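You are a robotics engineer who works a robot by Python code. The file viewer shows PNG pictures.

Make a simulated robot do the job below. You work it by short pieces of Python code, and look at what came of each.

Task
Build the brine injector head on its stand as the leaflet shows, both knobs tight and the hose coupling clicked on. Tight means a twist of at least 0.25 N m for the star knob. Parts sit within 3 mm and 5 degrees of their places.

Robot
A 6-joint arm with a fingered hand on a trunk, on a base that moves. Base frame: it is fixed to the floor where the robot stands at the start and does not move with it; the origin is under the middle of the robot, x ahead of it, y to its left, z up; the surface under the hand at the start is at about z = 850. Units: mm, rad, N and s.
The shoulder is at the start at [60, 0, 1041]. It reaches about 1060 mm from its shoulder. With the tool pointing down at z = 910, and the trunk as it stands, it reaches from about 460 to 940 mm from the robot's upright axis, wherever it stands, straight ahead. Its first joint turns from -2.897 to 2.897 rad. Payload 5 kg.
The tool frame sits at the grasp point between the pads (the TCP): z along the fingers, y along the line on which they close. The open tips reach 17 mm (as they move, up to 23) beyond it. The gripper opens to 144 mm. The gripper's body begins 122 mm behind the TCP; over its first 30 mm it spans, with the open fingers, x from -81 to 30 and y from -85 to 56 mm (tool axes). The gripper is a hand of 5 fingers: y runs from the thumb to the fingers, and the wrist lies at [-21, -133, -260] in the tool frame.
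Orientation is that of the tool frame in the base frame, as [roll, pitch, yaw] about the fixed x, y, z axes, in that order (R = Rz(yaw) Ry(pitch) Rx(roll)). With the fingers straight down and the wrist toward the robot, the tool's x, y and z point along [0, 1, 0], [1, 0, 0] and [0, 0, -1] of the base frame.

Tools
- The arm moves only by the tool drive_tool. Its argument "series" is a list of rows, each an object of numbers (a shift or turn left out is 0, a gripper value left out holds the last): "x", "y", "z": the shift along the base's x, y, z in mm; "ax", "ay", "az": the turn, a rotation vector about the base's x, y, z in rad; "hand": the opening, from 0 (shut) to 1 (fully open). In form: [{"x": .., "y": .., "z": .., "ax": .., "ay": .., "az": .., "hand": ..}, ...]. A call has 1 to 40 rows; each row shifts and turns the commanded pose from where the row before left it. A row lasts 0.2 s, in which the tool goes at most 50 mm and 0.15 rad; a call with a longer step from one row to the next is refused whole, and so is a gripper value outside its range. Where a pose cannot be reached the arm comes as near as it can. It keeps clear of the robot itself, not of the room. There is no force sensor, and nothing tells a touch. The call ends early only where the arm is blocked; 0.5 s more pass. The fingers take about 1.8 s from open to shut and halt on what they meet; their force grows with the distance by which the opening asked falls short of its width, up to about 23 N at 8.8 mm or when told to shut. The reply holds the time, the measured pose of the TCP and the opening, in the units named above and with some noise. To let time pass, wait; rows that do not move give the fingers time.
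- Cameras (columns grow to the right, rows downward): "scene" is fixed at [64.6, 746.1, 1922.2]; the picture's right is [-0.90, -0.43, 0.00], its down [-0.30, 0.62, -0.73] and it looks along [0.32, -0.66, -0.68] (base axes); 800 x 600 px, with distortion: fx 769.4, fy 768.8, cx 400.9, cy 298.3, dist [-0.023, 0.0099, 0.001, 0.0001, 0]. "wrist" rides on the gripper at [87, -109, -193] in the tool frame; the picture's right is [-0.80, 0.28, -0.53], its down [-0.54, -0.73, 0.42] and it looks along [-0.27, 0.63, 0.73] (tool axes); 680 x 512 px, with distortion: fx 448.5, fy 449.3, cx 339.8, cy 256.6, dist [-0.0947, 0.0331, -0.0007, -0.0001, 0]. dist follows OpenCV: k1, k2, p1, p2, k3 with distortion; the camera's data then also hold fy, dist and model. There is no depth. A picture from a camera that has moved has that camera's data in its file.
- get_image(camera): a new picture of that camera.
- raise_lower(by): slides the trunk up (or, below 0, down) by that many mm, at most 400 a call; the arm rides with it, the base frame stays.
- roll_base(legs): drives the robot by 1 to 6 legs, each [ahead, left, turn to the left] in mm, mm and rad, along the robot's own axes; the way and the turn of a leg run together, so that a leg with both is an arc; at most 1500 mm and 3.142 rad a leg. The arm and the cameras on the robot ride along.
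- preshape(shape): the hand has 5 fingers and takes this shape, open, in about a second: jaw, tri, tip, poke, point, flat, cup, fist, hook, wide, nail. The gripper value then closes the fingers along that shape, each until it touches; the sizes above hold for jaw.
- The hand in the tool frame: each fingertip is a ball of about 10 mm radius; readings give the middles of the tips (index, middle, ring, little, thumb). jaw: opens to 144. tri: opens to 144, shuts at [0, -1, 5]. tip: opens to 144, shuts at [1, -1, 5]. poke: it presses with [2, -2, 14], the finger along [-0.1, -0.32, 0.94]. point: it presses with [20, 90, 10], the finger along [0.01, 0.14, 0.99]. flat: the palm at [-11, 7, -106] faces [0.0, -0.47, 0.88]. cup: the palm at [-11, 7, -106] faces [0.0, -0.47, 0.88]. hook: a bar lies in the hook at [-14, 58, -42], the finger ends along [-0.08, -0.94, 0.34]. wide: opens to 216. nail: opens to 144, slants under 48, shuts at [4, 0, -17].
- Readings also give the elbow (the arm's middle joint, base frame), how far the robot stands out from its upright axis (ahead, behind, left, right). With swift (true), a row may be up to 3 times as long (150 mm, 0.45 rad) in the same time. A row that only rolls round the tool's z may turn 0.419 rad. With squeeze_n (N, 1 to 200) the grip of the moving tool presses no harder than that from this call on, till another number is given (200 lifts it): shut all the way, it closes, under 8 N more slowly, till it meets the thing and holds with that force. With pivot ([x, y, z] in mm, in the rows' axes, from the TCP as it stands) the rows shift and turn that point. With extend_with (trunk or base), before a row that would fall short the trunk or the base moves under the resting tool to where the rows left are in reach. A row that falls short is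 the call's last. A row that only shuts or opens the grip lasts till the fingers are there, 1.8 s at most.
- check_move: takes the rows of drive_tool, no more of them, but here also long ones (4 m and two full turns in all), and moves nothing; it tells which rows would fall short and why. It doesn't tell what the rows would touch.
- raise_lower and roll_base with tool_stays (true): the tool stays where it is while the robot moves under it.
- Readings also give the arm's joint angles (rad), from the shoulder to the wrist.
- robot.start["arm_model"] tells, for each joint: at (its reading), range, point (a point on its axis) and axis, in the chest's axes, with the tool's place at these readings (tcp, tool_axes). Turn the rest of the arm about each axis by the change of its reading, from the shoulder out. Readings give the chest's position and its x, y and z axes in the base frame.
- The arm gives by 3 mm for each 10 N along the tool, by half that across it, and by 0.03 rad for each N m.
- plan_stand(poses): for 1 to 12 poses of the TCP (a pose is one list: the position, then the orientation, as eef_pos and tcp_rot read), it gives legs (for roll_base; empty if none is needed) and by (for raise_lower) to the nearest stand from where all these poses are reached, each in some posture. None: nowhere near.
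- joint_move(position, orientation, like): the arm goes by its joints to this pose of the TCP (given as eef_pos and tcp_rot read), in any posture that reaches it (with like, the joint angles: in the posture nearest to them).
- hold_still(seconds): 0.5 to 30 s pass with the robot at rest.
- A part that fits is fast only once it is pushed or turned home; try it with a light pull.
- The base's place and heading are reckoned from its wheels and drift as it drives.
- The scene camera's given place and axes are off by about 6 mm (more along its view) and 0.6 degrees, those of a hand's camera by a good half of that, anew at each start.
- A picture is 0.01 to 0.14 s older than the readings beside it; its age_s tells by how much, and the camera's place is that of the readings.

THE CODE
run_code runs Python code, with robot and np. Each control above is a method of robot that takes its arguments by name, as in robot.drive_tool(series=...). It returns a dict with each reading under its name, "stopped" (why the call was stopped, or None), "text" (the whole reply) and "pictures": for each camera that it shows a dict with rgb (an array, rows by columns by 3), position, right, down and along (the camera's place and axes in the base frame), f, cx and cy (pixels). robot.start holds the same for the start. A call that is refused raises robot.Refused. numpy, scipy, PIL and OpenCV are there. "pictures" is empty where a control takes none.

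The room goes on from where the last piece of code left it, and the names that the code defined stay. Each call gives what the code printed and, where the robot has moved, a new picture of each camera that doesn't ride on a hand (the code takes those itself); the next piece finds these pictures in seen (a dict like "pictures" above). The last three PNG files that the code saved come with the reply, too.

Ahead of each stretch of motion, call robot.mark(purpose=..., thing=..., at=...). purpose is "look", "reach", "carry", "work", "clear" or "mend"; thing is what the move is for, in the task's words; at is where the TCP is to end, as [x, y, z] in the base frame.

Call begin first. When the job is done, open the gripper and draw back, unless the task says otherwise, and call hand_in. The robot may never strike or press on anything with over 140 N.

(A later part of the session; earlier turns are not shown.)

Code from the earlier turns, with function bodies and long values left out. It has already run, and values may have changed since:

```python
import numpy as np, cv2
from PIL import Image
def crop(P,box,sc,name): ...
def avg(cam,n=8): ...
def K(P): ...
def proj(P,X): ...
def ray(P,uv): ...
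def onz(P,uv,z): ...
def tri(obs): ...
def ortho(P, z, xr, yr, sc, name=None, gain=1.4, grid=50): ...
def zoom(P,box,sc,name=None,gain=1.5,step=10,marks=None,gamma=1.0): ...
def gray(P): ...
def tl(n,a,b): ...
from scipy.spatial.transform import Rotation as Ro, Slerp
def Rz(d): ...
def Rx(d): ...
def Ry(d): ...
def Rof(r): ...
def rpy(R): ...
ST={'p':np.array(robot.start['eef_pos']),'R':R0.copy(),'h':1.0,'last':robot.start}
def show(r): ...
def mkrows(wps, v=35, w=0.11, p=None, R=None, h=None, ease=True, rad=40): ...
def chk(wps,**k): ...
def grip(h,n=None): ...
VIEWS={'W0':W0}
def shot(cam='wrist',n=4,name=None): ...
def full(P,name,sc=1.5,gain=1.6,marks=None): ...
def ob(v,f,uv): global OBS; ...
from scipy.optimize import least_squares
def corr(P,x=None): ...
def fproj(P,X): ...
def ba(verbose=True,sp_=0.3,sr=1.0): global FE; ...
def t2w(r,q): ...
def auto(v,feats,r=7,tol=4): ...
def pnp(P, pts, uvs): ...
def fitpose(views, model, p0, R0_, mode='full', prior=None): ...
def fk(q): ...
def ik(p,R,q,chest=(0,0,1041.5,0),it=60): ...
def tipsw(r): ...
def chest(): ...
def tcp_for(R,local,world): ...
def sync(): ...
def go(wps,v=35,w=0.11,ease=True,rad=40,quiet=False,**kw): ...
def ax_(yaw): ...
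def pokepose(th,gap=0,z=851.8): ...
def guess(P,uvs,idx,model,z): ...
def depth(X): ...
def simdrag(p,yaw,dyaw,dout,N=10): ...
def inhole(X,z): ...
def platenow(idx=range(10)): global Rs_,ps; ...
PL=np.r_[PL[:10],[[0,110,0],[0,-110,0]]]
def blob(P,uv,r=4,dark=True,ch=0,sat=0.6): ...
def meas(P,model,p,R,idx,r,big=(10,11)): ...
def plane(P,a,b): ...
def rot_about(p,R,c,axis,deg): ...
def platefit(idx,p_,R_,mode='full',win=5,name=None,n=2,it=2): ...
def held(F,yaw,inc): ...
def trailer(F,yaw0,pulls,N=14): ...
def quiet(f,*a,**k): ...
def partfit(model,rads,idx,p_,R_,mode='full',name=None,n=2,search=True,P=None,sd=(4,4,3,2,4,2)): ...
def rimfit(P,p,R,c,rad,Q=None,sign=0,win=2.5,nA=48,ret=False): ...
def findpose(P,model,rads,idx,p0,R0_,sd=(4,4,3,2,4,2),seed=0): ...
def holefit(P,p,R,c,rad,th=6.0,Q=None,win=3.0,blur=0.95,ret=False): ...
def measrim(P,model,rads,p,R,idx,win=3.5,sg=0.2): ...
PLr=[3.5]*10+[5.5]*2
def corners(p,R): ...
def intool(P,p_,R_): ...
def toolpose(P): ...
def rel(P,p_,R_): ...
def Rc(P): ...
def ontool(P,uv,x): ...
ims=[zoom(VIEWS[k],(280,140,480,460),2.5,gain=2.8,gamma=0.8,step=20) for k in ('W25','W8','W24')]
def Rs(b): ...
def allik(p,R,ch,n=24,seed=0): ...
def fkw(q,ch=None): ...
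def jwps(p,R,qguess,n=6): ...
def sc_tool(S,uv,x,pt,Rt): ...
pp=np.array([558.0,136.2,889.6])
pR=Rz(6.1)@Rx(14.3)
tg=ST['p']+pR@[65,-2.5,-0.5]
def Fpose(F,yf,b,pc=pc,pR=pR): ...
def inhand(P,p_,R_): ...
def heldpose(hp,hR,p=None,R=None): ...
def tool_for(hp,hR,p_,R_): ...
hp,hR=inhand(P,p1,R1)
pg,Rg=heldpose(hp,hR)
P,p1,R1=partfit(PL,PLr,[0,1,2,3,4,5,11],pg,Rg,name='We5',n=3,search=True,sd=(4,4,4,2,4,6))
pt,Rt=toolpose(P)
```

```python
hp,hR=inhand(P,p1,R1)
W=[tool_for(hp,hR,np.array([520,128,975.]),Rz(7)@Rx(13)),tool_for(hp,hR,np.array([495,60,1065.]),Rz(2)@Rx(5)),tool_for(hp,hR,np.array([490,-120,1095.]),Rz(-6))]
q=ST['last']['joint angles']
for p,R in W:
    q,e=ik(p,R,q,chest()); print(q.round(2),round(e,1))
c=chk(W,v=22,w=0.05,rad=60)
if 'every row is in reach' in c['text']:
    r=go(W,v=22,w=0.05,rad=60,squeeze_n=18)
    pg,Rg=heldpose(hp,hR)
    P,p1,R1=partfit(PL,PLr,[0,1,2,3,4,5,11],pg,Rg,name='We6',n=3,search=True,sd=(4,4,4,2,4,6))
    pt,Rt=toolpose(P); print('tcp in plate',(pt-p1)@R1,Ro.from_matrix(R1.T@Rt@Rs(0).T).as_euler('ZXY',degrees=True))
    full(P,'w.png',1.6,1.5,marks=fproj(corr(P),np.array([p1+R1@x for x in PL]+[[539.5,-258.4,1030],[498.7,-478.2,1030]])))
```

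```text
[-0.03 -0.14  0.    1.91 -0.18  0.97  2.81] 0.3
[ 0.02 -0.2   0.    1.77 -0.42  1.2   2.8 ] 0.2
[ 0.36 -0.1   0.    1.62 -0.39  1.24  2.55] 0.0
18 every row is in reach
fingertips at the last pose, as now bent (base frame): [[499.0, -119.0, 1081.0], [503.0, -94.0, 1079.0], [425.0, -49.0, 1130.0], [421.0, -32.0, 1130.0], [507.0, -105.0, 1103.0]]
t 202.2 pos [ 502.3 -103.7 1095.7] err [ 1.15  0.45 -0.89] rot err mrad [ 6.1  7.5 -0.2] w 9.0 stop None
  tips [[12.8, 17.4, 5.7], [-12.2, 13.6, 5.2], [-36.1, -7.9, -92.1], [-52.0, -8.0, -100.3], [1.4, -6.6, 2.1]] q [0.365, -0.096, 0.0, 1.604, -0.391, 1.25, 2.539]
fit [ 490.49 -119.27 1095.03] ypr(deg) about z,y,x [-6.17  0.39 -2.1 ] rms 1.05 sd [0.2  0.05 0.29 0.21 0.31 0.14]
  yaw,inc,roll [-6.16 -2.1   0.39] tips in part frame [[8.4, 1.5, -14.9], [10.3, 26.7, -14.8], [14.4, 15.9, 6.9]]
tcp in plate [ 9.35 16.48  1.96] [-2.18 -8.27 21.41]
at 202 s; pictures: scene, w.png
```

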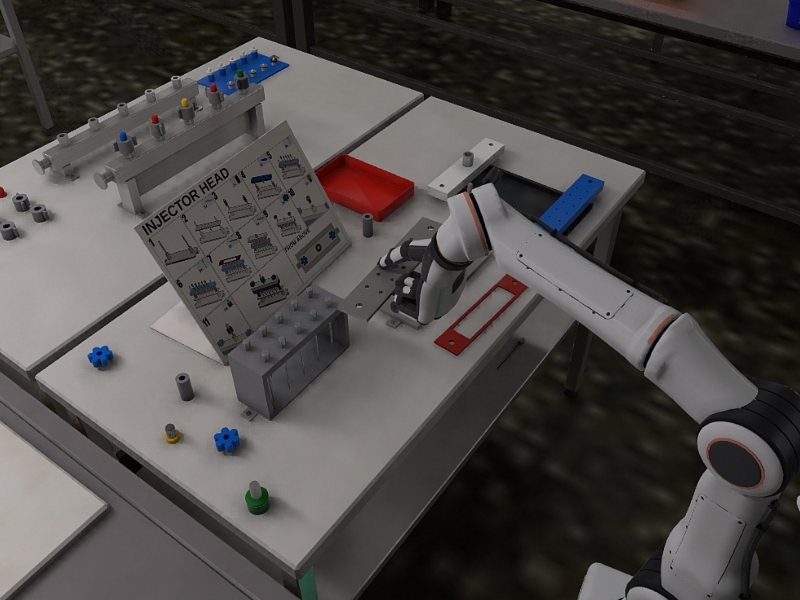

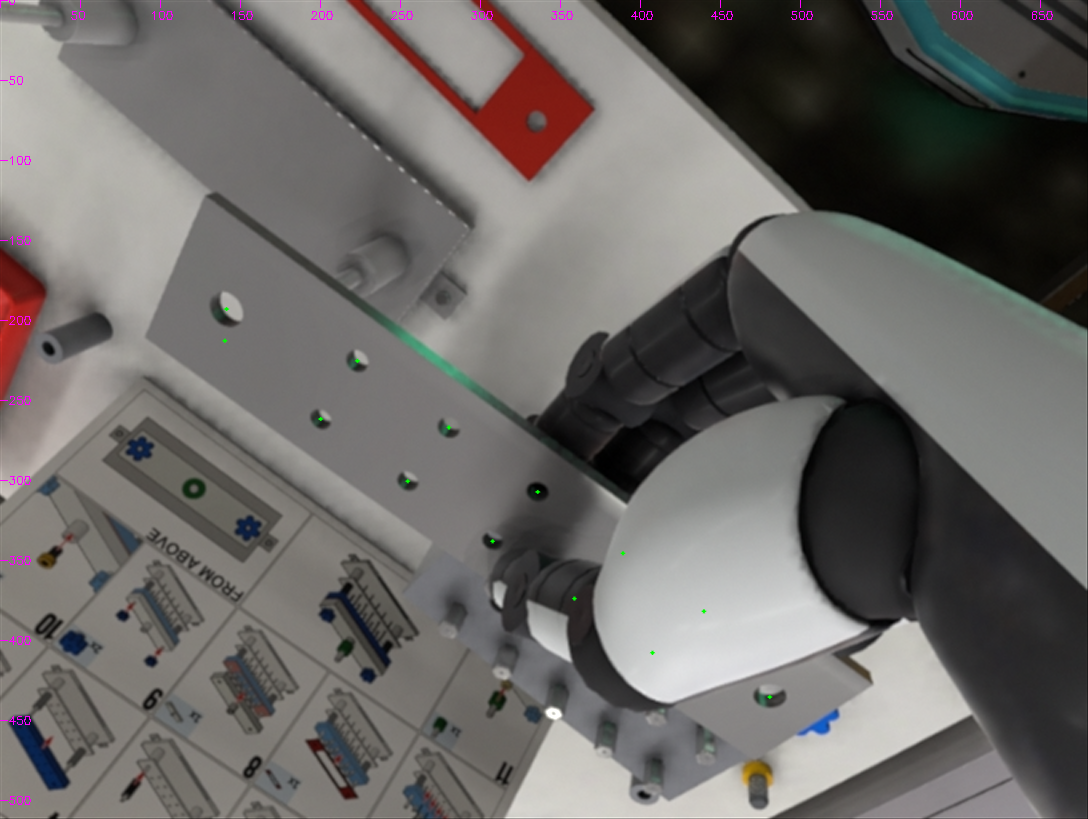

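```python
hp,hR=inhand(P,p1,R1)
P6=shot('wrist',8,'We6')
zoom(P6,(0,0,320,220),4,'w.png',gain=1.7,step=20)
S=VIEWS['Se1']; zoom(S,(365,170,505,340),7,'s.png',gain=1.6)
```

```text
at 202 s; pictures: w.png, s.png
```

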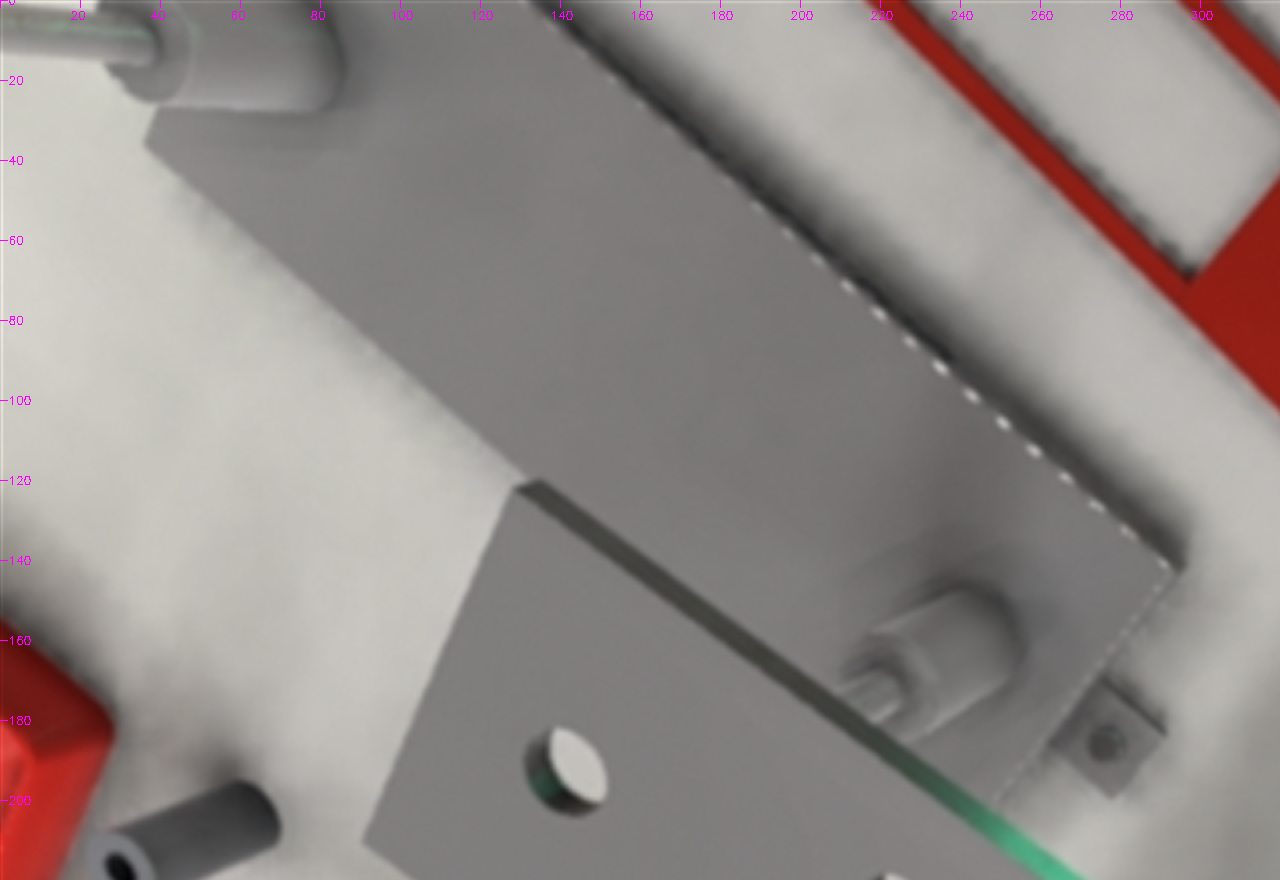

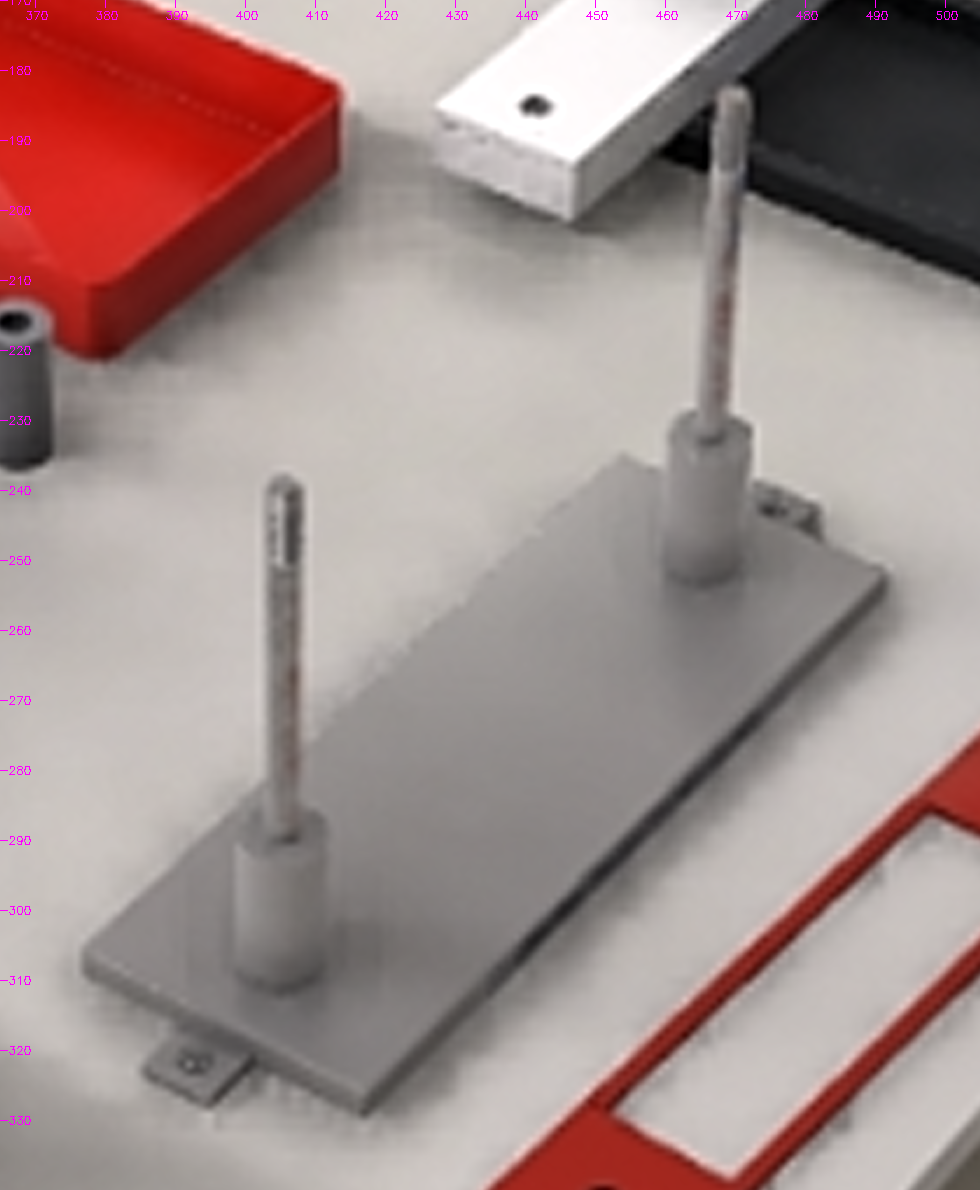

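```python
def tw(P,a,S,b,off=(0,0)):
    X,e=tri([(corr(P),a),(corr(S),np.array(b)-off)]); return X,np.round(e,1)
for nm,a,b in [('rodL',(221,172.5),(405.3,288.5)),('rodR',(35,11),(466.3,231.5)),('cNL',(293.5,142),(416.8,326.5)),('cFR',(36.2,36),(454,234.8)),('screw',(276.3,185.7),(392.5,321.5))]:
    X,e=tw(P6,a,S,b); print(nm,X.round(1),e,onz(corr(P6),a,X[2]).round(1),onz(corr(S),b,X[2]).round(1))
# scene offset from the held plate
S6=shot('scene',6,'Se6')
zoom(S6,(335,205,455,330),8,'s.png',gain=1.6,marks=fproj(corr(S6),np.array([p1+R1@x for x in PL]+[p1+R1@[sx*28,sy*130,0] for sx in(-1,1) for sy in (-1,1)])))
```

```text
rodL [ 536.9 -253.6  914.9] [0.6 0.6] [[ 537.5 -253.7  914.9]] [[ 536.3 -253.4  914.9]]
rodR [ 495.3 -461.5  922.9] [1.2 1.2] [[ 496.6 -461.7  922.9]] [[ 494.  -461.2  922.9]]
cNL [ 494.1 -217.6  861.3] [0.1 0.1] [[ 494.3 -217.6  861.3]] [[ 494.  -217.5  861.3]]
cFR [ 536.6 -499.   873.5] [1.6 1.6] [[ 538.3 -499.6  873.5]] [[ 534.8 -498.2  873.5]]
screw [ 544.9 -213.4  856.9] [0.4 0.4] [[ 545.4 -213.4  856.9]] [[ 544.5 -213.3  856.9]]
at 202 s; pictures: s.png
```

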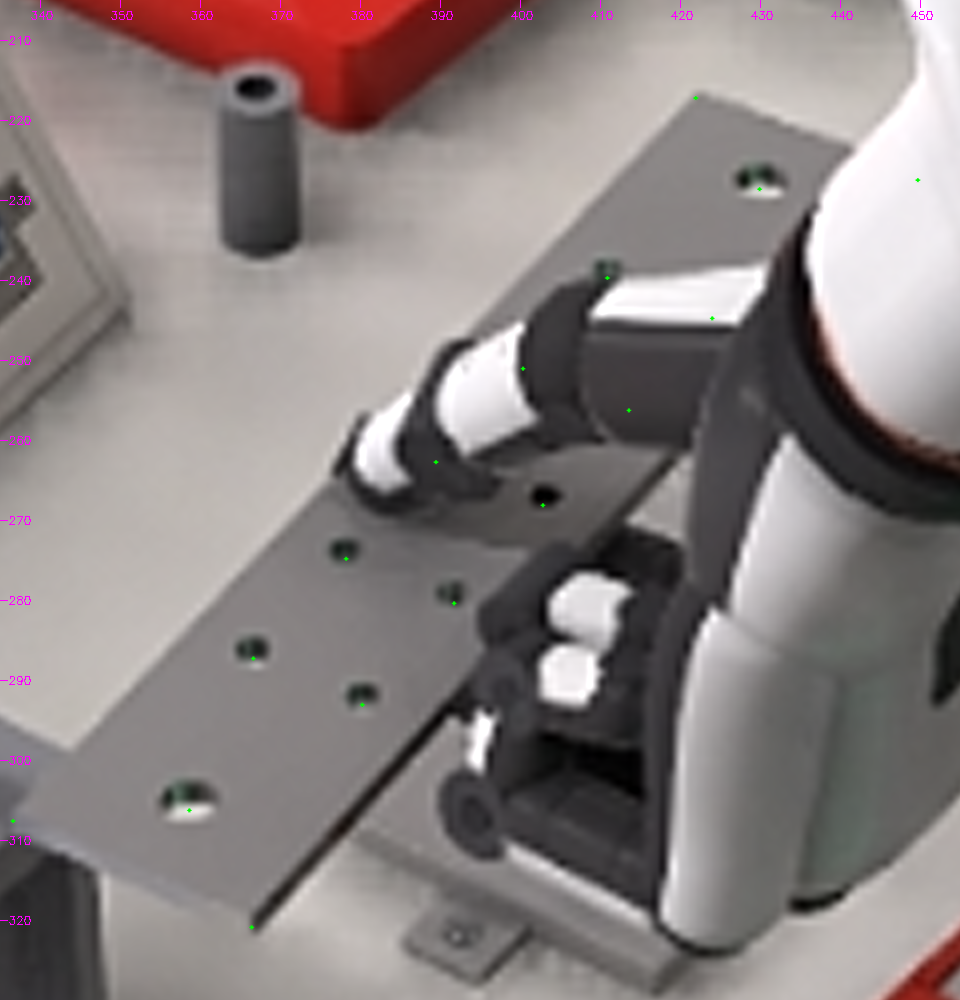

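```python
for z in (904,908,912):
    a=onz(corr(P6),(221,172.5),z)[0]; b=onz(corr(P6),(35,11),z)[0]; print(z,a.round(1),b.round(1),np.linalg.norm(a-b).round(1),np.degrees(np.arctan2(-(a-b)[0],(a-b)[1])).round(2))
for z in (904,908,912):
    a=onz(corr(S),(405.3,288.5+1.2),z)[0]; b=onz(corr(S),(466.3,231.5+1.2),z)[0]; print('S',z,a.round(1),b.round(1),np.linalg.norm(a-b).round(1),np.degrees(np.arctan2(-(a-b)[0],(a-b)[1])).round(2))
W=[tool_for(hp,hR,np.array([548,-285,1095.]),Rz(-10.5))]
r=go(W,v=22,w=0.05)
pg,Rg=heldpose(hp,hR)
P,p1,R1=partfit(PL,PLr,[0,1,2,3,4,5,11,10],pg,Rg,name='We7',n=6,search=True,sd=(3,3,3,1,2,3))
pt,Rt=toolpose(P); print('tcp in plate',(pt-p1)@R1,Ro.from_matrix(R1.T@Rt@Rs(0).T).as_euler('ZXY',degrees=True))
full(P,'w.png',1.8,1.6,marks=fproj(corr(P),np.array([p1+R1@x for x in PL]+[[539.5,-258.4,z] for z in (908,1030)]+[[498.7,-478.2,z] for z in (908,1030)])))
```

```text
904 [ 543.  -257.1  904. ] [ 504.  -478.7  904. ] 224.9 -9.97
908 [ 541.  -255.9  908. ] [ 502.4 -475.1  908. ] 222.5 -9.97
912 [ 539.  -254.7  912. ] [ 500.9 -471.5  912. ] 220.1 -9.97
S 904 [ 539.8 -261.   904. ] [ 500.5 -480.2  904. ] 222.7 -10.18
S 908 [ 538.  -257.1  908. ] [ 498.8 -475.4  908. ] 221.8 -10.18
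S 912 [ 536.1 -253.1  912. ] [ 497.1 -470.6  912. ] 220.9 -10.18
t 204.8 pos [ 562.4 -270.6 1095.2] err [ 2.2  -0.1  -1.76] rot err mrad [-3.3  6.3 -2.7] w 8.6 stop None
  tips [[12.7, 16.7, 6.6], [-12.2, 13.6, 5.2], [-36.1, -7.9, -92.1], [-52.0, -8.0, -100.3], [1.4, -6.6, 2.1]] q [0.597, 0.302, 0.0, 1.127, -0.309, 1.361, 2.335]
fit [ 550.44 -281.87 1094.09] ypr(deg) about z,y,x [-10.04   0.04  -0.98] rms 1.0 sd [0.1  0.05 0.13 0.09 0.31 0.06]
  yaw,inc,roll [-10.04  -0.98   0.04] tips in part frame [[9.0, -1.8, -14.8], [10.1, 23.3, -14.7], [14.2, 12.3, 6.8]]
tcp in plate [ 9.15 15.97  2.  ] [-2.75 -7.52 21.78]
at 205 s; pictures: scene, w.png
```

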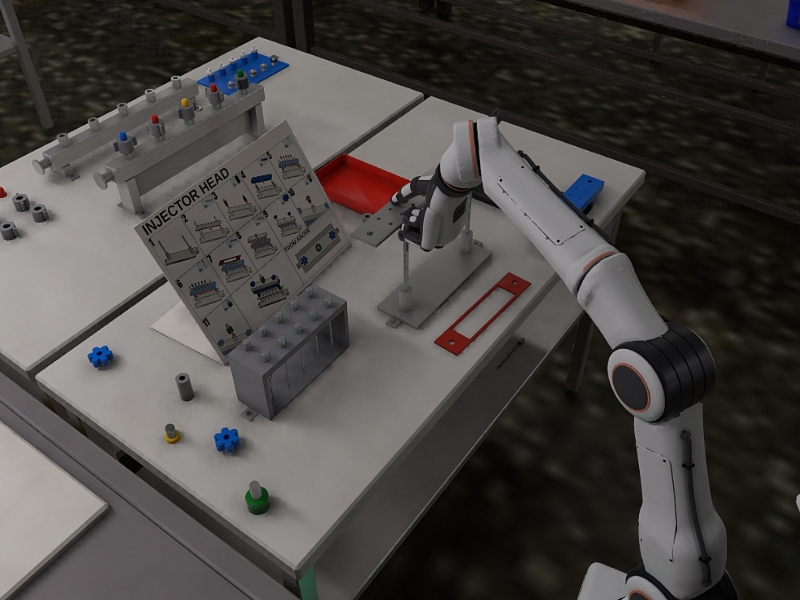

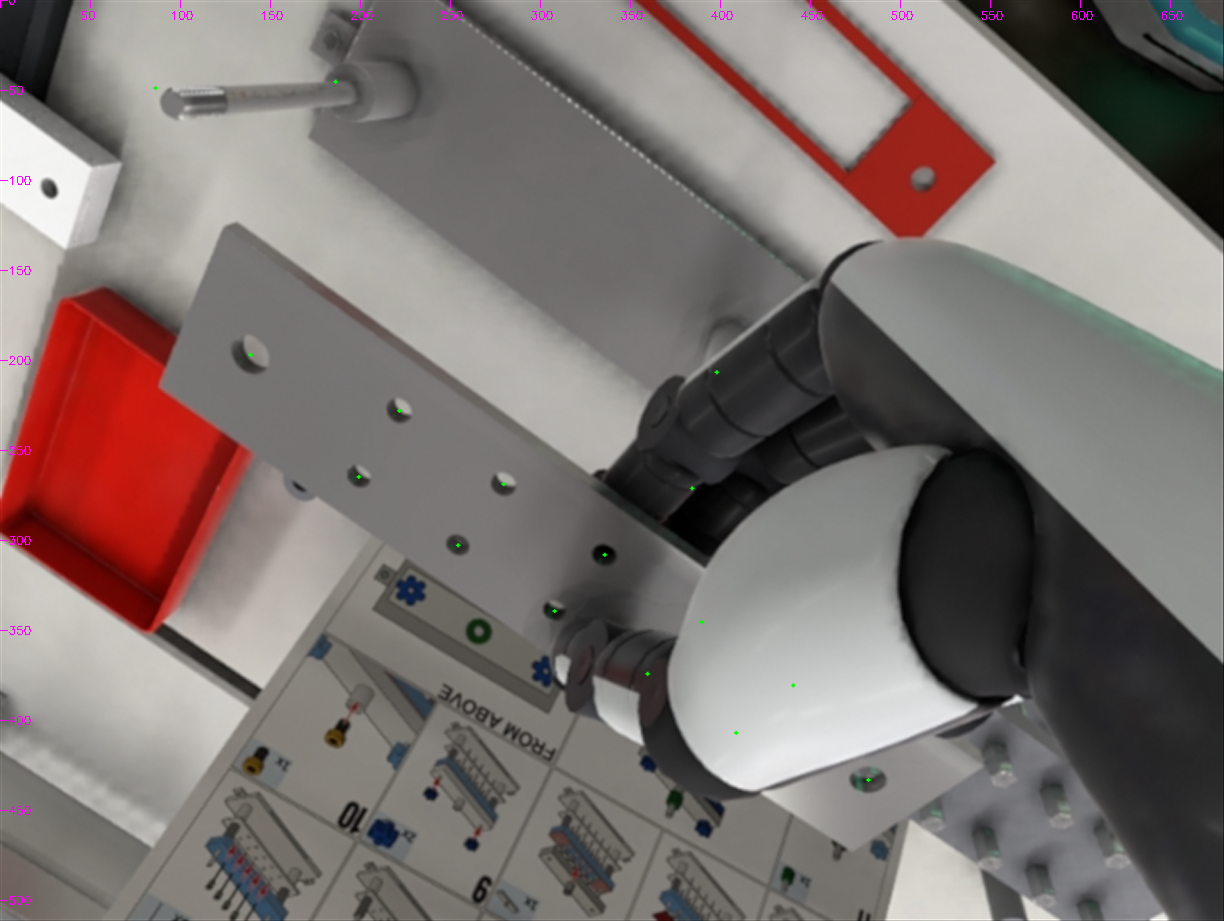

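```python
P7=VIEWS['We7']
def cylpts(c,r,z,n=24): 
    t=np.linspace(0,2*np.pi,n,endpoint=False); return np.c_[c[0]+r*np.cos(t),c[1]+r*np.sin(t),np.full(n,z)]
zoom(P7,(70,0,250,100),7,'w.png',gain=1.7)
for nm,a,b in [('rodR foot',(35,11),(190.5,50.8)),('cFR',(36.2,36),(171.5,75.5))]:
    X,e=tri([(corr(P6),a),(corr(P7),b)]); print(nm,X.round(1),np.round(e,1))
for z in (908,910,912): print(z,onz(corr(P7),(190.5,50.8),z).round(1))
for z in (1020,1025,1030): print(z,onz(corr(P7),(96,57.3),z).round(1))
print(ST['last']['eef_pos'],toolpose(P7)[0],ST['p'])
```

```text
rodR foot [ 500.5 -471.1  912.5] [0.2 0.2]
cFR [ 539.6 -502.6  870.1] [0.2 0.2]
908 [[ 501.4 -473.3  908. ]]
910 [[ 500.9 -472.3  910. ]]
912 [[ 500.4 -471.4  912. ]]
1020 [[ 504.3 -477.9 1020. ]]
1025 [[ 502.5 -474.5 1025. ]]
1030 [[ 500.8 -471.  1030. ]]
[562.4, -270.6, 1095.2] [ 562.24 -267.71 1095.82] [ 560.2  -270.5  1096.96]
at 205 s; pictures: w.png
```

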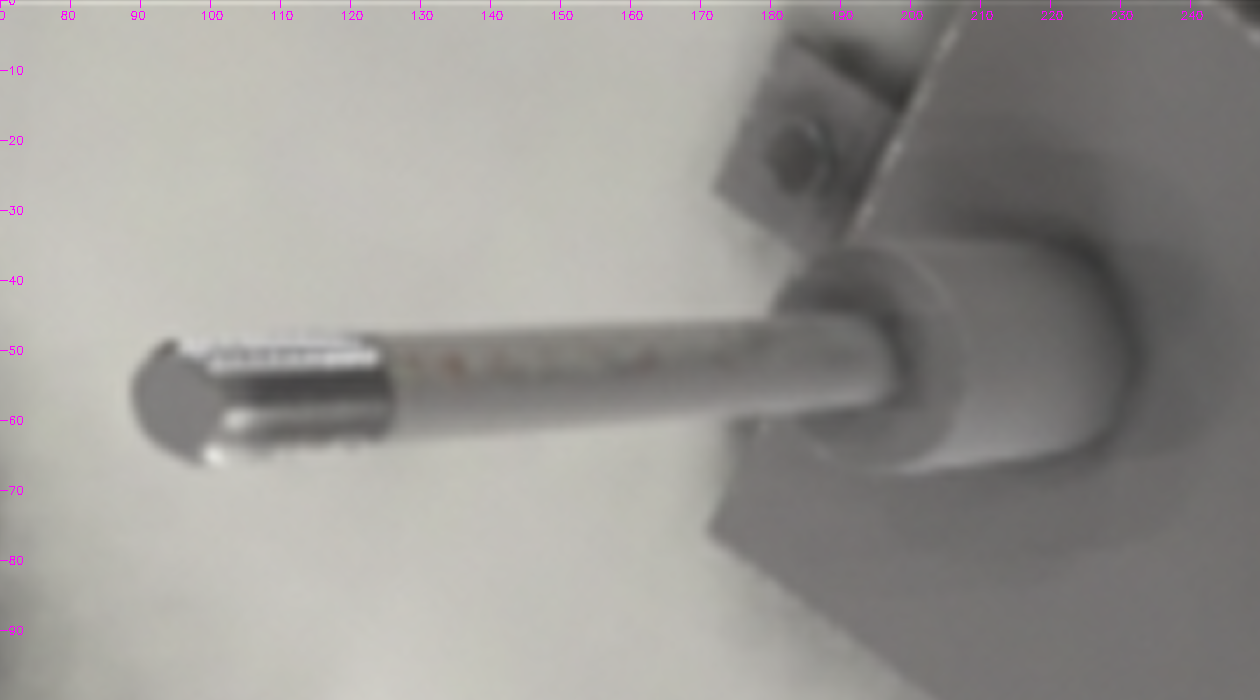

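```python
from scipy.ndimage import map_coordinates, gaussian_filter
def gray(P): 
    return P['fl'].mean(2)
def prof(P,uv,nrm,half=4,step=0.1,ch=None):
    t=np.arange(-half,half+1e-6,step); g=P['fl'] if ch is None else P['fl'][...,[ch]]
    pts=np.array(uv)[None]+t[:,None]*np.array(nrm)[None]
    return t,np.stack([map_coordinates(g[...,k],[pts[:,1],pts[:,0]],order=3,mode='nearest',prefilter=False) for k in range(g.shape[2])],1)
def edgeat(P,uv,nrm,half=3,sign=0):
    t,v=prof(P,uv,nrm,half); d=np.gradient(v,t,axis=0)
    s=np.linalg.norm(d,axis=1) if sign==0 else sign*d.mean(1)
    i=np.argmax(s); return t[i],s[i]
Q=corr(P7)
c=onz(Q,(95.7,57.3),1030)[0]
# rod top rim, outer half
for r_ in (4,4.5,5):
    pts=cylpts(c,r_,1030,36); uv=fproj(Q,pts); cu=fproj(Q,c)[0]; o=[]
    for u in uv:
        n=(u-cu)/np.linalg.norm(u-cu)
        if n[0]<0.2: o.append(edgeat(P7,u,n,3,+1)[0])
    print(r_,np.round(o,1))
# rod shaft widths
for z in (930,950,970,990):
    X=np.r_[c[:2],z]; v=X-Q['position']; s=np.cross(v,[0,0,1]); s/=np.linalg.norm(s)
    a,b=fproj(Q,np.array([X+4*s,X-4*s])); n=(a-b)/np.linalg.norm(a-b); ppm=np.linalg.norm(a-b)/8
    ea=edgeat(P7,a,n,3,+1); eb=edgeat(P7,b,-n,3,+1); print(z,'dia',8+(ea[0]+eb[0])/ppm,'off',(ea[0]-eb[0])/2/ppm,ppm)
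# plate hole
for i in (11,10):
  for r_ in (5.5,6):
    t=np.linspace(0,2*np.pi,16,endpoint=False); pts=p1+(PL[i]+np.c_[r_*np.cos(t),r_*np.sin(t),0*t])@R1.T; uv=fproj(Q,pts); cu=fproj(Q,p1+R1@PL[i])[0]
    print(i,r_,np.round([edgeat(P7,u,(u-cu)/np.linalg.norm(u-cu),2.5)[0] for u in uv],1))
```

```text
4 [ 0.8  1.   1.2  0.  -0.3  1.6  1.4  1.   0.8  0.5  0.5  0.7  1.   1.2  1.2  1.1  1.1  1.1  1.1  1.   0.9]
4.5 [ 0.   0.1  0.4 -0.8 -1.1  0.7  0.4  0.1 -0.1 -0.5 -0.3 -0.1  0.2  0.4  0.5  0.4  0.4  0.4  0.4  0.2  0.1]
5 [-0.8 -0.7 -0.5 -1.7 -2.  -0.2 -0.5 -0.9 -1.1 -1.4 -1.2 -1.  -0.6 -0.3 -0.2 -0.3 -0.3 -0.3 -0.3 -0.5 -0.7]
930 dia 8.000000000000004 off 0.7323441274572062 1.3654782806440062
950 dia 9.250947881186912 off 0.13899420902076753 1.4389088682832634
970 dia 9.446632824302215 off 0.0 1.5207729031457444
990 dia 9.302176189547179 off -0.09301258496765534 1.6126849936722205
11 5.5 [ 0.2  0.  -0.1 -0.2 -0.6  0.   0.  -0.1  0.   0.2 -1.4 -2.3  0.   0.3  0.2  0.3]
11 6 [-0.6 -1.  -1.1 -1.3 -1.6 -1.  -0.9 -0.9 -0.9 -0.8 -2.5 -2.5 -1.1 -0.7 -0.6 -0.5]
10 5.5 [ 0.3 -0.2  0.2  0.  -0.1  0.  -0.2 -0.2  0.2  0.3  0.3  0.   0.3  0.4  0.2 -0.1]
10 6 [-0.5 -0.9 -0.5 -0.6 -0.9 -0.9 -1.1 -1.1 -0.6 -0.4 -0.4 -0.7 -0.5 -0.5 -0.7 -1. ]
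at 205 s; pictures: none, as the robot has not moved
```

```python
from matplotlib.path import Path as MPath
HANDP=np.array([[680,205],[600,165],[515,127],[470,130],[452,152],[380,200],[360,205],[350,240],[325,258],[300,300],[305,325],[340,350],[300,365],[292,400],[305,425],[350,445],[410,470],[470,450],[560,405],[585,420],[640,512],[680,512]])
def Lseg(A,B,n):
    A=np.array(A,float);B=np.array(B,float); t=(np.arange(n)+.5)/n; return A+t[:,None]*(B-A),np.tile((B-A)/np.linalg.norm(B-A),(n,1))
def Arc(c,r,cam,a0=-180,a1=180,n=16,R=np.eye(3)):
    # angle 0 faces the camera
    c=np.array(c,float); v=(cam-c)@R; t=np.arctan2(v[1],v[0])+np.radians(a0+(a1-a0)*(np.arange(n)+.5)/n)
    return c+r*np.c_[np.cos(t),np.sin(t),0*t]@R.T,np.c_[-np.sin(t),np.cos(t),0*t]@R.T
def Sil(A,B,r,cam,n,side):
    A=np.array(A,float);B=np.array(B,float); ax=(B-A)/np.linalg.norm(B-A); v=cam-A; v-=ax*(v@ax); d=np.linalg.norm(v); v/=d; s=np.cross(ax,v)
    o=r*(v*r/d+side*s*np.sqrt(max(1-(r/d)**2,0))); return Lseg(A+o,B+o,n)
def campert(Q,x):
    Z=dict(Q); Z['position']=Q['position']+x[:3]; M=Ro.from_rotvec(x[3:]/1000).as_matrix()
    for k in('right','down','along'): Z[k]=M@Q[k]
    return Z
def efit(views,model,x0,sd,wins=(4,2.5,1.5),camsd=(1.2,1.2,1.0,2.5,2.5,2.5),thr=3,verbose=True,sg=0.3):
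    """views: list of dict(P=,mask=[polys],skip=set(names),fix=bool); model(x,cam)->dict name:(pts,tans[,sign])"""
    names=list(x0); xa=np.array([x0[k] for k in names],float); sa=np.array([sd.get(k,1e-3) for k in names],float); nx=len(xa)
    Qs=[corr(v['P']) for v in views]; X=np.r_[xa,np.zeros(6*len(views))]
    cs=np.concatenate([np.full(6,1e-3) if v.get('fix') else np.array(v.get('camsd',camsd),float) for v in views])
    def ev(X,j):
        Z=campert(Qs[j],X[nx+6*j:nx+6*j+6]); m=model(dict(zip(names,X[:nx])),Z['position']); v=views[j]
        ks=[k for k in m if not any(k.startswith(s) for s in v.get('skip',())) and (v.get('only') is None or any(k.startswith(s) for s in v['only']))]
        return Z,np.vstack([m[k][0] for k in ks]),np.vstack([m[k][1] for k in ks]),np.concatenate([[k]*len(m[k][0]) for k in ks])
    for win in wins:
        M=[]
        for j,v in enumerate(views):
            Z,p,t,lab=ev(X,j); u=fproj(Z,p); tu=fproj(Z,p+t*0.1)-u; tu/=np.linalg.norm(tu,axis=1)[:,None]+1e-12; nu=np.c_[-tu[:,1],tu[:,0]]
            H,Wd=v['P']['rgb'].shape[:2]; ok=(u[:,0]>3)&(u[:,1]>3)&(u[:,0]<Wd-4)&(u[:,1]<H-4)&((p-Z['position'])@Z['along']>20)
            for poly in v.get('mask',[]): ok&=~MPath(poly).contains_points(u)
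            ts=np.arange(-win-.5,win+.51,0.1); g=v['P']['fl']
            pts=u[:,None,:]+ts[None,:,None]*nu[:,None,:]; val=0
            for o in(-1,0,1):
                q=pts+o*tu[:,None,:]; val=val+np.stack([map_coordinates(g[...,c],[q[...,1],q[...,0]],order=3,mode='nearest',prefilter=False) for c in range(3)],2)/3
            s=np.linalg.norm(np.gradient(val,ts,axis=1),axis=2)/1.732
            pk=np.zeros_like(s,bool); pk[:,1:-1]=(s[:,1:-1]>=s[:,:-2])&(s[:,1:-1]>=s[:,2:])
            sc=np.where(pk,s*np.exp(-0.5*(ts/(win*0.9))**2),0); i=sc.argmax(1); st=s[np.arange(len(i)),i]
            ok&=(sc.max(1)>0)&(st>thr); M.append((ok,u+ts[i][:,None]*nu,nu,np.clip(st/12,0.3,1),lab))
        def res(X):
            o=[]
            for j,(ok,um,nu,w,lab) in enumerate(M):
                Z,p,_,_=ev(X,j); o.append((((fproj(Z,p[ok])-um[ok])*nu[ok]).sum(1)*w[ok]/sg) if ok.any() else np.zeros(0))
            r=np.concatenate(o); r=np.sign(r)*np.sqrt(4*np.log1p((r/2)**2))
            return np.r_[r,(X[:nx]-xa)/sa,X[nx:]/cs]
        sol=least_squares(res,X,x_scale=np.r_[np.minimum(sa,1),np.minimum(cs,1)],diff_step=None); X=sol.x
    cov=np.linalg.inv(sol.jac.T@sol.jac); x=dict(zip(names,X[:nx]))
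    out=[]
    for j,(ok,um,nu,w,lab) in enumerate(M):
        Z,p,_,_=ev(X,j); e=((fproj(Z,p)-um)*nu).sum(1); out.append(dict(Q=Z,u=fproj(Z,p),ok=ok,um=um,d=X[nx+6*j:nx+6*j+6]))
        if verbose>1: print('  view',j,X[nx+6*j:nx+6*j+6].round(1),{str(k):(int((ok&(lab==k)).sum()),round(float(np.median(e[ok&(lab==k)])),2)) for k in dict.fromkeys(lab) if (ok&(lab==k)).any()})
        elif verbose: print('  view',j,'n',ok.sum(),'mad',np.median(np.abs(e[ok])).round(2),X[nx+6*j:nx+6*j+6].round(1))
    if verbose: print('  '+', '.join('%s %.2f±%.2f'%(k,X[i],np.sqrt(cov[i,i])) for i,k in enumerate(names) if sa[i]>2e-3))
    return x,out
def standm(x,cam):
    R=Rz(x['yaw']); c=np.array([x['x'],x['y'],0]); W=lambda n,s,z:c+R@[n,s,z]; m={}
    for k,s in(('L',110),('R',-110)):
        m['top'+k]=Arc(W(0,s,x['zt']),x['rt'],cam,100,260,8)
        for sd_ in(-1,1):
            m['rod%s%d'%(k,sd_)]=Sil(W(0,s,x['zc']+20),W(0,s,x['zt']-30),x['rr'],cam,12,sd_)
            m['col%s%d'%(k,sd_)]=Sil(W(0,s,x['zb']+12),W(0,s,x['zc']-3),x['rc'],cam,6,sd_)
        m['rim'+k]=Arc(W(0,s,x['zc']),x['rc'],cam,-80,80,10)
        m['rimfa'+k]=Arc(W(0,s,x['zc']),x['rc'],cam,100,140,3); m['rimfb'+k]=Arc(W(0,s,x['zc']),x['rc'],cam,-140,-100,3)
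    a,b=x['hw'],x['hl']
    m['bfar']=Lseg(W(a,-b,x['zb']),W(a,b,x['zb']),30); m['bnear']=Lseg(W(-a,-b,x['zb']),W(-a,b,x['zb']),30)
    m['bR']=Lseg(W(-a,-b,x['zb']),W(a,-b,x['zb']),14); m['bL']=Lseg(W(-a,b,x['zb']),W(a,b,x['zb']),14)
    return m
def platepoly(P,p_,R_,m=3):
    c=np.array([p_+R_@[sx*(28+m),sy*(130+m),z] for sx in(-1,1) for sy in(-1,1) for z in(0,-5)]); return cv2.convexHull(fproj(corr(P),c).astype(np.float32))[:,0]
p7,R7=p1,R1
_,p6,R6=partfit(PL,PLr,[0,1,2,3,4,5,11,10],*[np.array([490.49,-119.27,1095.03]),Rz(-6.16)@Rx(-2.1)@Ry(.39)],P=P6,search=False)
V6=dict(P=P6,mask=[HANDP,platepoly(P6,p6,R6)]); V7=dict(P=P7,mask=[HANDP,platepoly(P7,p7,R7)])
for z in (858,862,866): print(z,onz(corr(P6),(293.5,142),z).round(1),onz(corr(P6),(36.2,36),z).round(1),onz(corr(P7),(171.3,76.3),z).round(1))
x0=dict(x=520,y=-363.5,yaw=-10,zt=1030,zc=911,zb=861,rt=4.7,rr=4.7,rc=11,hw=50,hl=143)
sd=dict(x=5,y=5,yaw=1,zt=5,zc=5,zb=4,rt=.5,rr=.5,rc=1.5,hw=5,hl=8)
xs,out=efit([V6,V7],standm,x0,sd,wins=(5,3,2,1.5),verbose=2)
ims=[zoom(v['P'],b,3,gain=1.7,step=20,marks=o['u']) for v,o,b in zip([V6,V7],out,[(0,0,400,220),(60,0,460,220)])]
Image.fromarray(np.vstack(ims)).save('w.png')
```

```text
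Traceback (most recent call last):
  File "code114", line 1, in <module>
    from matplotlib.path import Path as MPath
ModuleNotFoundError: No module named 'matplotlib'
at 205 s; pictures: none, as the robot has not moved
```

```python
def inpoly(poly,u):
    c=np.array(poly,np.float32).reshape(-1,1,2); return np.array([cv2.pointPolygonTest(c,(float(a),float(b)),False)>=0 for a,b in np.nan_to_num(np.clip(u,-1e4,1e4))])
HANDP=np.array([[680,205],[600,165],[515,127],[470,130],[452,152],[380,200],[360,205],[350,240],[325,258],[300,300],[305,325],[340,350],[300,365],[292,400],[305,425],[350,445],[410,470],[470,450],[560,405],[585,420],[640,512],[680,512]])
def Lseg(A,B,n):
    A=np.array(A,float);B=np.array(B,float); t=(np.arange(n)+.5)/n; return A+t[:,None]*(B-A),np.tile((B-A)/np.linalg.norm(B-A),(n,1))
def Arc(c,r,cam,a0=-180,a1=180,n=16,R=np.eye(3)):
    c=np.array(c,float); v=(cam-c)@R; t=np.arctan2(v[1],v[0])+np.radians(a0+(a1-a0)*(np.arange(n)+.5)/n)
    return c+r*np.c_[np.cos(t),np.sin(t),0*t]@R.T,np.c_[-np.sin(t),np.cos(t),0*t]@R.T
def Sil(A,B,r,cam,n,side):
    A=np.array(A,float);B=np.array(B,float); ax=(B-A)/np.linalg.norm(B-A); v=cam-A; v-=ax*(v@ax); d=np.linalg.norm(v); v/=d; s=np.cross(ax,v)
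    o=r*(v*r/d+side*s*np.sqrt(max(1-(r/d)**2,0))); return Lseg(A+o,B+o,n)
def campert(Q,x):
    Z=dict(Q); Z['position']=Q['position']+x[:3]; M=Ro.from_rotvec(x[3:]/1000).as_matrix()
    for k in('right','down','along'): Z[k]=M@Q[k]
    return Z
def efit(views,model,x0,sd,wins=(4,2.5,1.5),camsd=(1.2,1.2,1.0,2.5,2.5,2.5),thr=3,verbose=1,sg=0.3):
    names=list(x0); xall=np.array([x0[k] for k in names],float); fr=[i for i,k in enumerate(names) if k in sd]; xa=xall[fr]; sa=np.array([sd[names[i]] for i in fr],float); nx=len(xa)
    Qs=[v['Q'] if 'Q' in v else corr(v['P']) for v in views]; fv=[j for j,v in enumerate(views) if not v.get('fix')]; X=np.r_[xa,np.zeros(6*len(fv))]
    cs=np.concatenate([np.array(views[j].get('camsd',camsd),float) for j in fv]+[np.zeros(0)])
    def xd(X): a=xall.copy(); a[fr]=X[:nx]; return dict(zip(names,a))
    def cd(X,j): return X[nx+6*fv.index(j):nx+6*fv.index(j)+6] if j in fv else np.zeros(6)
    def ev(X,j):
        Z=campert(Qs[j],cd(X,j)); v=views[j]; m=v.get('model',model)(xd(X),Z['position'])
        ks=[k for k in m if not any(k.startswith(s) for s in v.get('skip',())) and (v.get('only') is None or any(k.startswith(s) for s in v['only']))]
        return Z,np.vstack([m[k][0] for k in ks]),np.vstack([m[k][1] for k in ks]),np.concatenate([[k]*len(m[k][0]) for k in ks])
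    for win in wins:
        M=[]
        for j,v in enumerate(views):
            Z,p,t,lab=ev(X,j); u=fproj(Z,p); tu=fproj(Z,p+t*0.1)-u; tu/=np.linalg.norm(tu,axis=1)[:,None]+1e-12; nu=np.c_[-tu[:,1],tu[:,0]]
            H,Wd=v['P']['rgb'].shape[:2]; cz=(p-Z['position'])@Z['along']
            ok=(u[:,0]>3)&(u[:,1]>3)&(u[:,0]<Wd-4)&(u[:,1]<H-4)&(cz>0.6*np.linalg.norm(p-Z['position'],axis=1))
            for poly in v.get('mask',[]):
                if isinstance(poly,tuple): ok&=~(inpoly(poly[0],u)&np.array([not any(l.startswith(s) for s in poly[1]) for l in lab]))
                else: ok&=~inpoly(poly,u)
            ts=np.arange(-win-.5,win+.51,0.1); g=v['P']['fl']
            pts=u[:,None,:]+ts[None,:,None]*nu[:,None,:]; val=0
            for o in(-1,0,1):
                q=pts+o*tu[:,None,:]; val=val+np.stack([map_coordinates(g[...,c],[q[...,1],q[...,0]],order=3,mode='nearest',prefilter=False) for c in range(3)],2)/3
            s=np.linalg.norm(np.gradient(val,ts,axis=1),axis=2)/1.732
            pk=np.zeros_like(s,bool); pk[:,1:-1]=(s[:,1:-1]>=s[:,:-2])&(s[:,1:-1]>=s[:,2:])
            sc=np.where(pk,s*np.exp(-0.5*(ts/(win*0.9))**2),0); i=sc.argmax(1); st=s[np.arange(len(i)),i]
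            ok&=(sc.max(1)>0)&(st>thr); M.append((ok,u+ts[i][:,None]*nu,nu,np.clip(st/12,0.3,1),lab))
        def res(X):
            o=[]
            for j,(ok,um,nu,w,lab) in enumerate(M):
                Z,p,_,_=ev(X,j); o.append((((fproj(Z,p[ok])-um[ok])*nu[ok]).sum(1)*w[ok]/sg) if ok.any() else np.zeros(0))
            r=np.concatenate(o); r=np.sign(r)*np.sqrt(4*np.log1p((r/2)**2))
            return np.r_[r,(X[:nx]-xa)/sa,X[nx:]/cs]
        sol=least_squares(res,X,x_scale=np.r_[np.minimum(sa,1),np.minimum(cs,1)],max_nfev=25); X=sol.x
    cov=np.linalg.inv(sol.jac.T@sol.jac); x=xd(X); out=[]
    for j,(ok,um,nu,w,lab) in enumerate(M):
        Z,p,_,_=ev(X,j); e=((fproj(Z,p)-um)*nu).sum(1); out.append(dict(Q=Z,u=fproj(Z,p),ok=ok,um=um,d=cd(X,j)))
        if verbose>1: print('  view',j,cd(X,j).round(1),' '.join('%s:%d/%.2f'%(k,(ok&(lab==k)).sum(),np.median(e[ok&(lab==k)])) for k in dict.fromkeys(lab) if (ok&(lab==k)).any()))
        elif verbose: print('  view',j,'n',ok.sum(),'mad',np.median(np.abs(e[ok])).round(2) if ok.any() else None,cd(X,j).round(1))
    if verbose: print('  '+', '.join('%s %.2f±%.2f'%(names[k],X[i],np.sqrt(cov[i,i])) for i,k in enumerate(fr)))
    return x,out
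def standm(x,cam):
    R=Rz(x['yaw']); c=np.array([x['x'],x['y'],0]); W=lambda n,s,z:c+R@[n,s,z]; m={}
    for k,s in(('L',110),('R',-110)):
        m['top'+k]=Arc(W(0,s,x['zt']),x['rt'],cam,100,260,8)
        for sd_ in(-1,1):
            m['rod%s%d'%(k,sd_)]=Sil(W(0,s,x['zc']+20),W(0,s,x['zt']-30),x['rr'],cam,12,sd_)
            m['col%s%d'%(k,sd_)]=Sil(W(0,s,x['zb']+12),W(0,s,x['zc']-3),x['rc'],cam,6,sd_)
        m['rim'+k]=Arc(W(0,s,x['zc']),x['rc'],cam,-80,80,10)
        m['rimfa'+k]=Arc(W(0,s,x['zc']),x['rc'],cam,100,140,3); m['rimfb'+k]=Arc(W(0,s,x['zc']),x['rc'],cam,-140,-100,3)
    a,b=x['hw'],x['hl']
    m['bfar']=Lseg(W(a,-b,x['zb']),W(a,b,x['zb']),30); m['bnear']=Lseg(W(-a,-b,x['zb']),W(-a,b,x['zb']),30)
    m['bR']=Lseg(W(-a,-b,x['zb']),W(a,-b,x['zb']),14); m['bL']=Lseg(W(-a,b,x['zb']),W(a,b,x['zb']),14)
    return m
def platepoly(P,p_,R_,m=3):
    c=np.array([p_+R_@[sx*(28+m),sy*(130+m),z] for sx in(-1,1) for sy in(-1,1) for z in(0,-5)]); return cv2.convexHull(fproj(corr(P),c).astype(np.float32))[:,0]
p7,R7=p1,R1
_,p6,R6=partfit(PL,PLr,[0,1,2,3,4,5,11,10],*[np.array([490.49,-119.27,1095.03]),Rz(-6.16)@Rx(-2.1)@Ry(.39)],P=P6,search=False)
V6=dict(P=P6,mask=[HANDP,platepoly(P6,p6,R6)]); V7=dict(P=P7,mask=[HANDP,platepoly(P7,p7,R7)])
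for z in (858,862,866): print(z,onz(corr(P6),(293.5,142),z).round(1),onz(corr(P6),(36.2,36),z).round(1),onz(corr(P7),(171.3,76.3),z).round(1))
x0=dict(x=520,y=-363.5,yaw=-10,zt=1030,zc=911,zb=861,rt=4.7,rr=4.7,rc=11,hw=50,hl=143)
sd=dict(x=5,y=5,yaw=1,zt=5,zc=5,zb=4,rt=.5,rr=.5,rc=1.5,hw=5,hl=8)
xs,out=efit([V6,V7],standm,x0,sd,wins=(5,3,2,1.5),verbose=2)
ims=[zoom(v['P'],b,3,gain=1.7,step=20,marks=o['u']) for v,o,b in zip([V6,V7],out,[(0,0,400,220),(60,0,460,220)])]
Image.fromarray(np.vstack(ims)).save('w.png')
```

```text
fit [ 490.49 -119.26 1094.85] ypr(deg) about z,y,x [-6.1   0.14 -2.2 ] rms 1.2 sd [0.1  0.04 0.13 0.09 0.31 0.06]
  yaw,inc,roll [-6.1  -2.2   0.14] tips in part frame [[8.4, 1.5, -14.7], [10.3, 26.7, -14.6], [14.5, 15.9, 7.0]]
858 [[ 495.4 -218.2  858. ]] [[ 545.2 -513.3  858. ]] [[ 544.1 -508.7  858. ]]
862 [[ 494.  -217.4  862. ]] [[ 543.4 -509.7  862. ]] [[ 542.8 -506.7  862. ]]
866 [[ 492.7 -216.7  866. ]] [[ 541.6 -506.2  866. ]] [[ 541.6 -504.7  866. ]]
  view 0 [ 0.2 -0.2 -0.7  2.6  0.3  0.9] colL-1:6/0.15 colL1:6/-0.27 rimL:5/0.37 rimfaL:2/0.91 rodR-1:2/-0.03 colR-1:6/0.40 rimR:5/0.81 rimfbR:3/0.09 bfar:13/0.01 bnear:21/0.03 bR:2/-0.09 bL:7/-0.21
  view 1 [-0.2  0.   0.5 -0.2 -0.7 -0.8] topR:8/-0.01 rodR-1:11/-0.04 colR-1:6/0.15 rodR1:12/-0.03 colR1:6/-0.22 rimR:7/0.60 rimfaR:3/1.08 rimfbR:1/1.40 bfar:24/-0.08 bnear:23/0.01 bR:7/-0.09
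  x 518.85±0.98, y -361.06±1.04, yaw -9.95±0.11, zt 1033.77±0.89, zc 910.82±1.02, zb 862.06±1.14, rt 4.24±0.18, rr 4.67±0.05, rc 12.97±0.07, hw 49.64±0.12, hl 140.09±0.19
at 205 s; pictures: w.png
```

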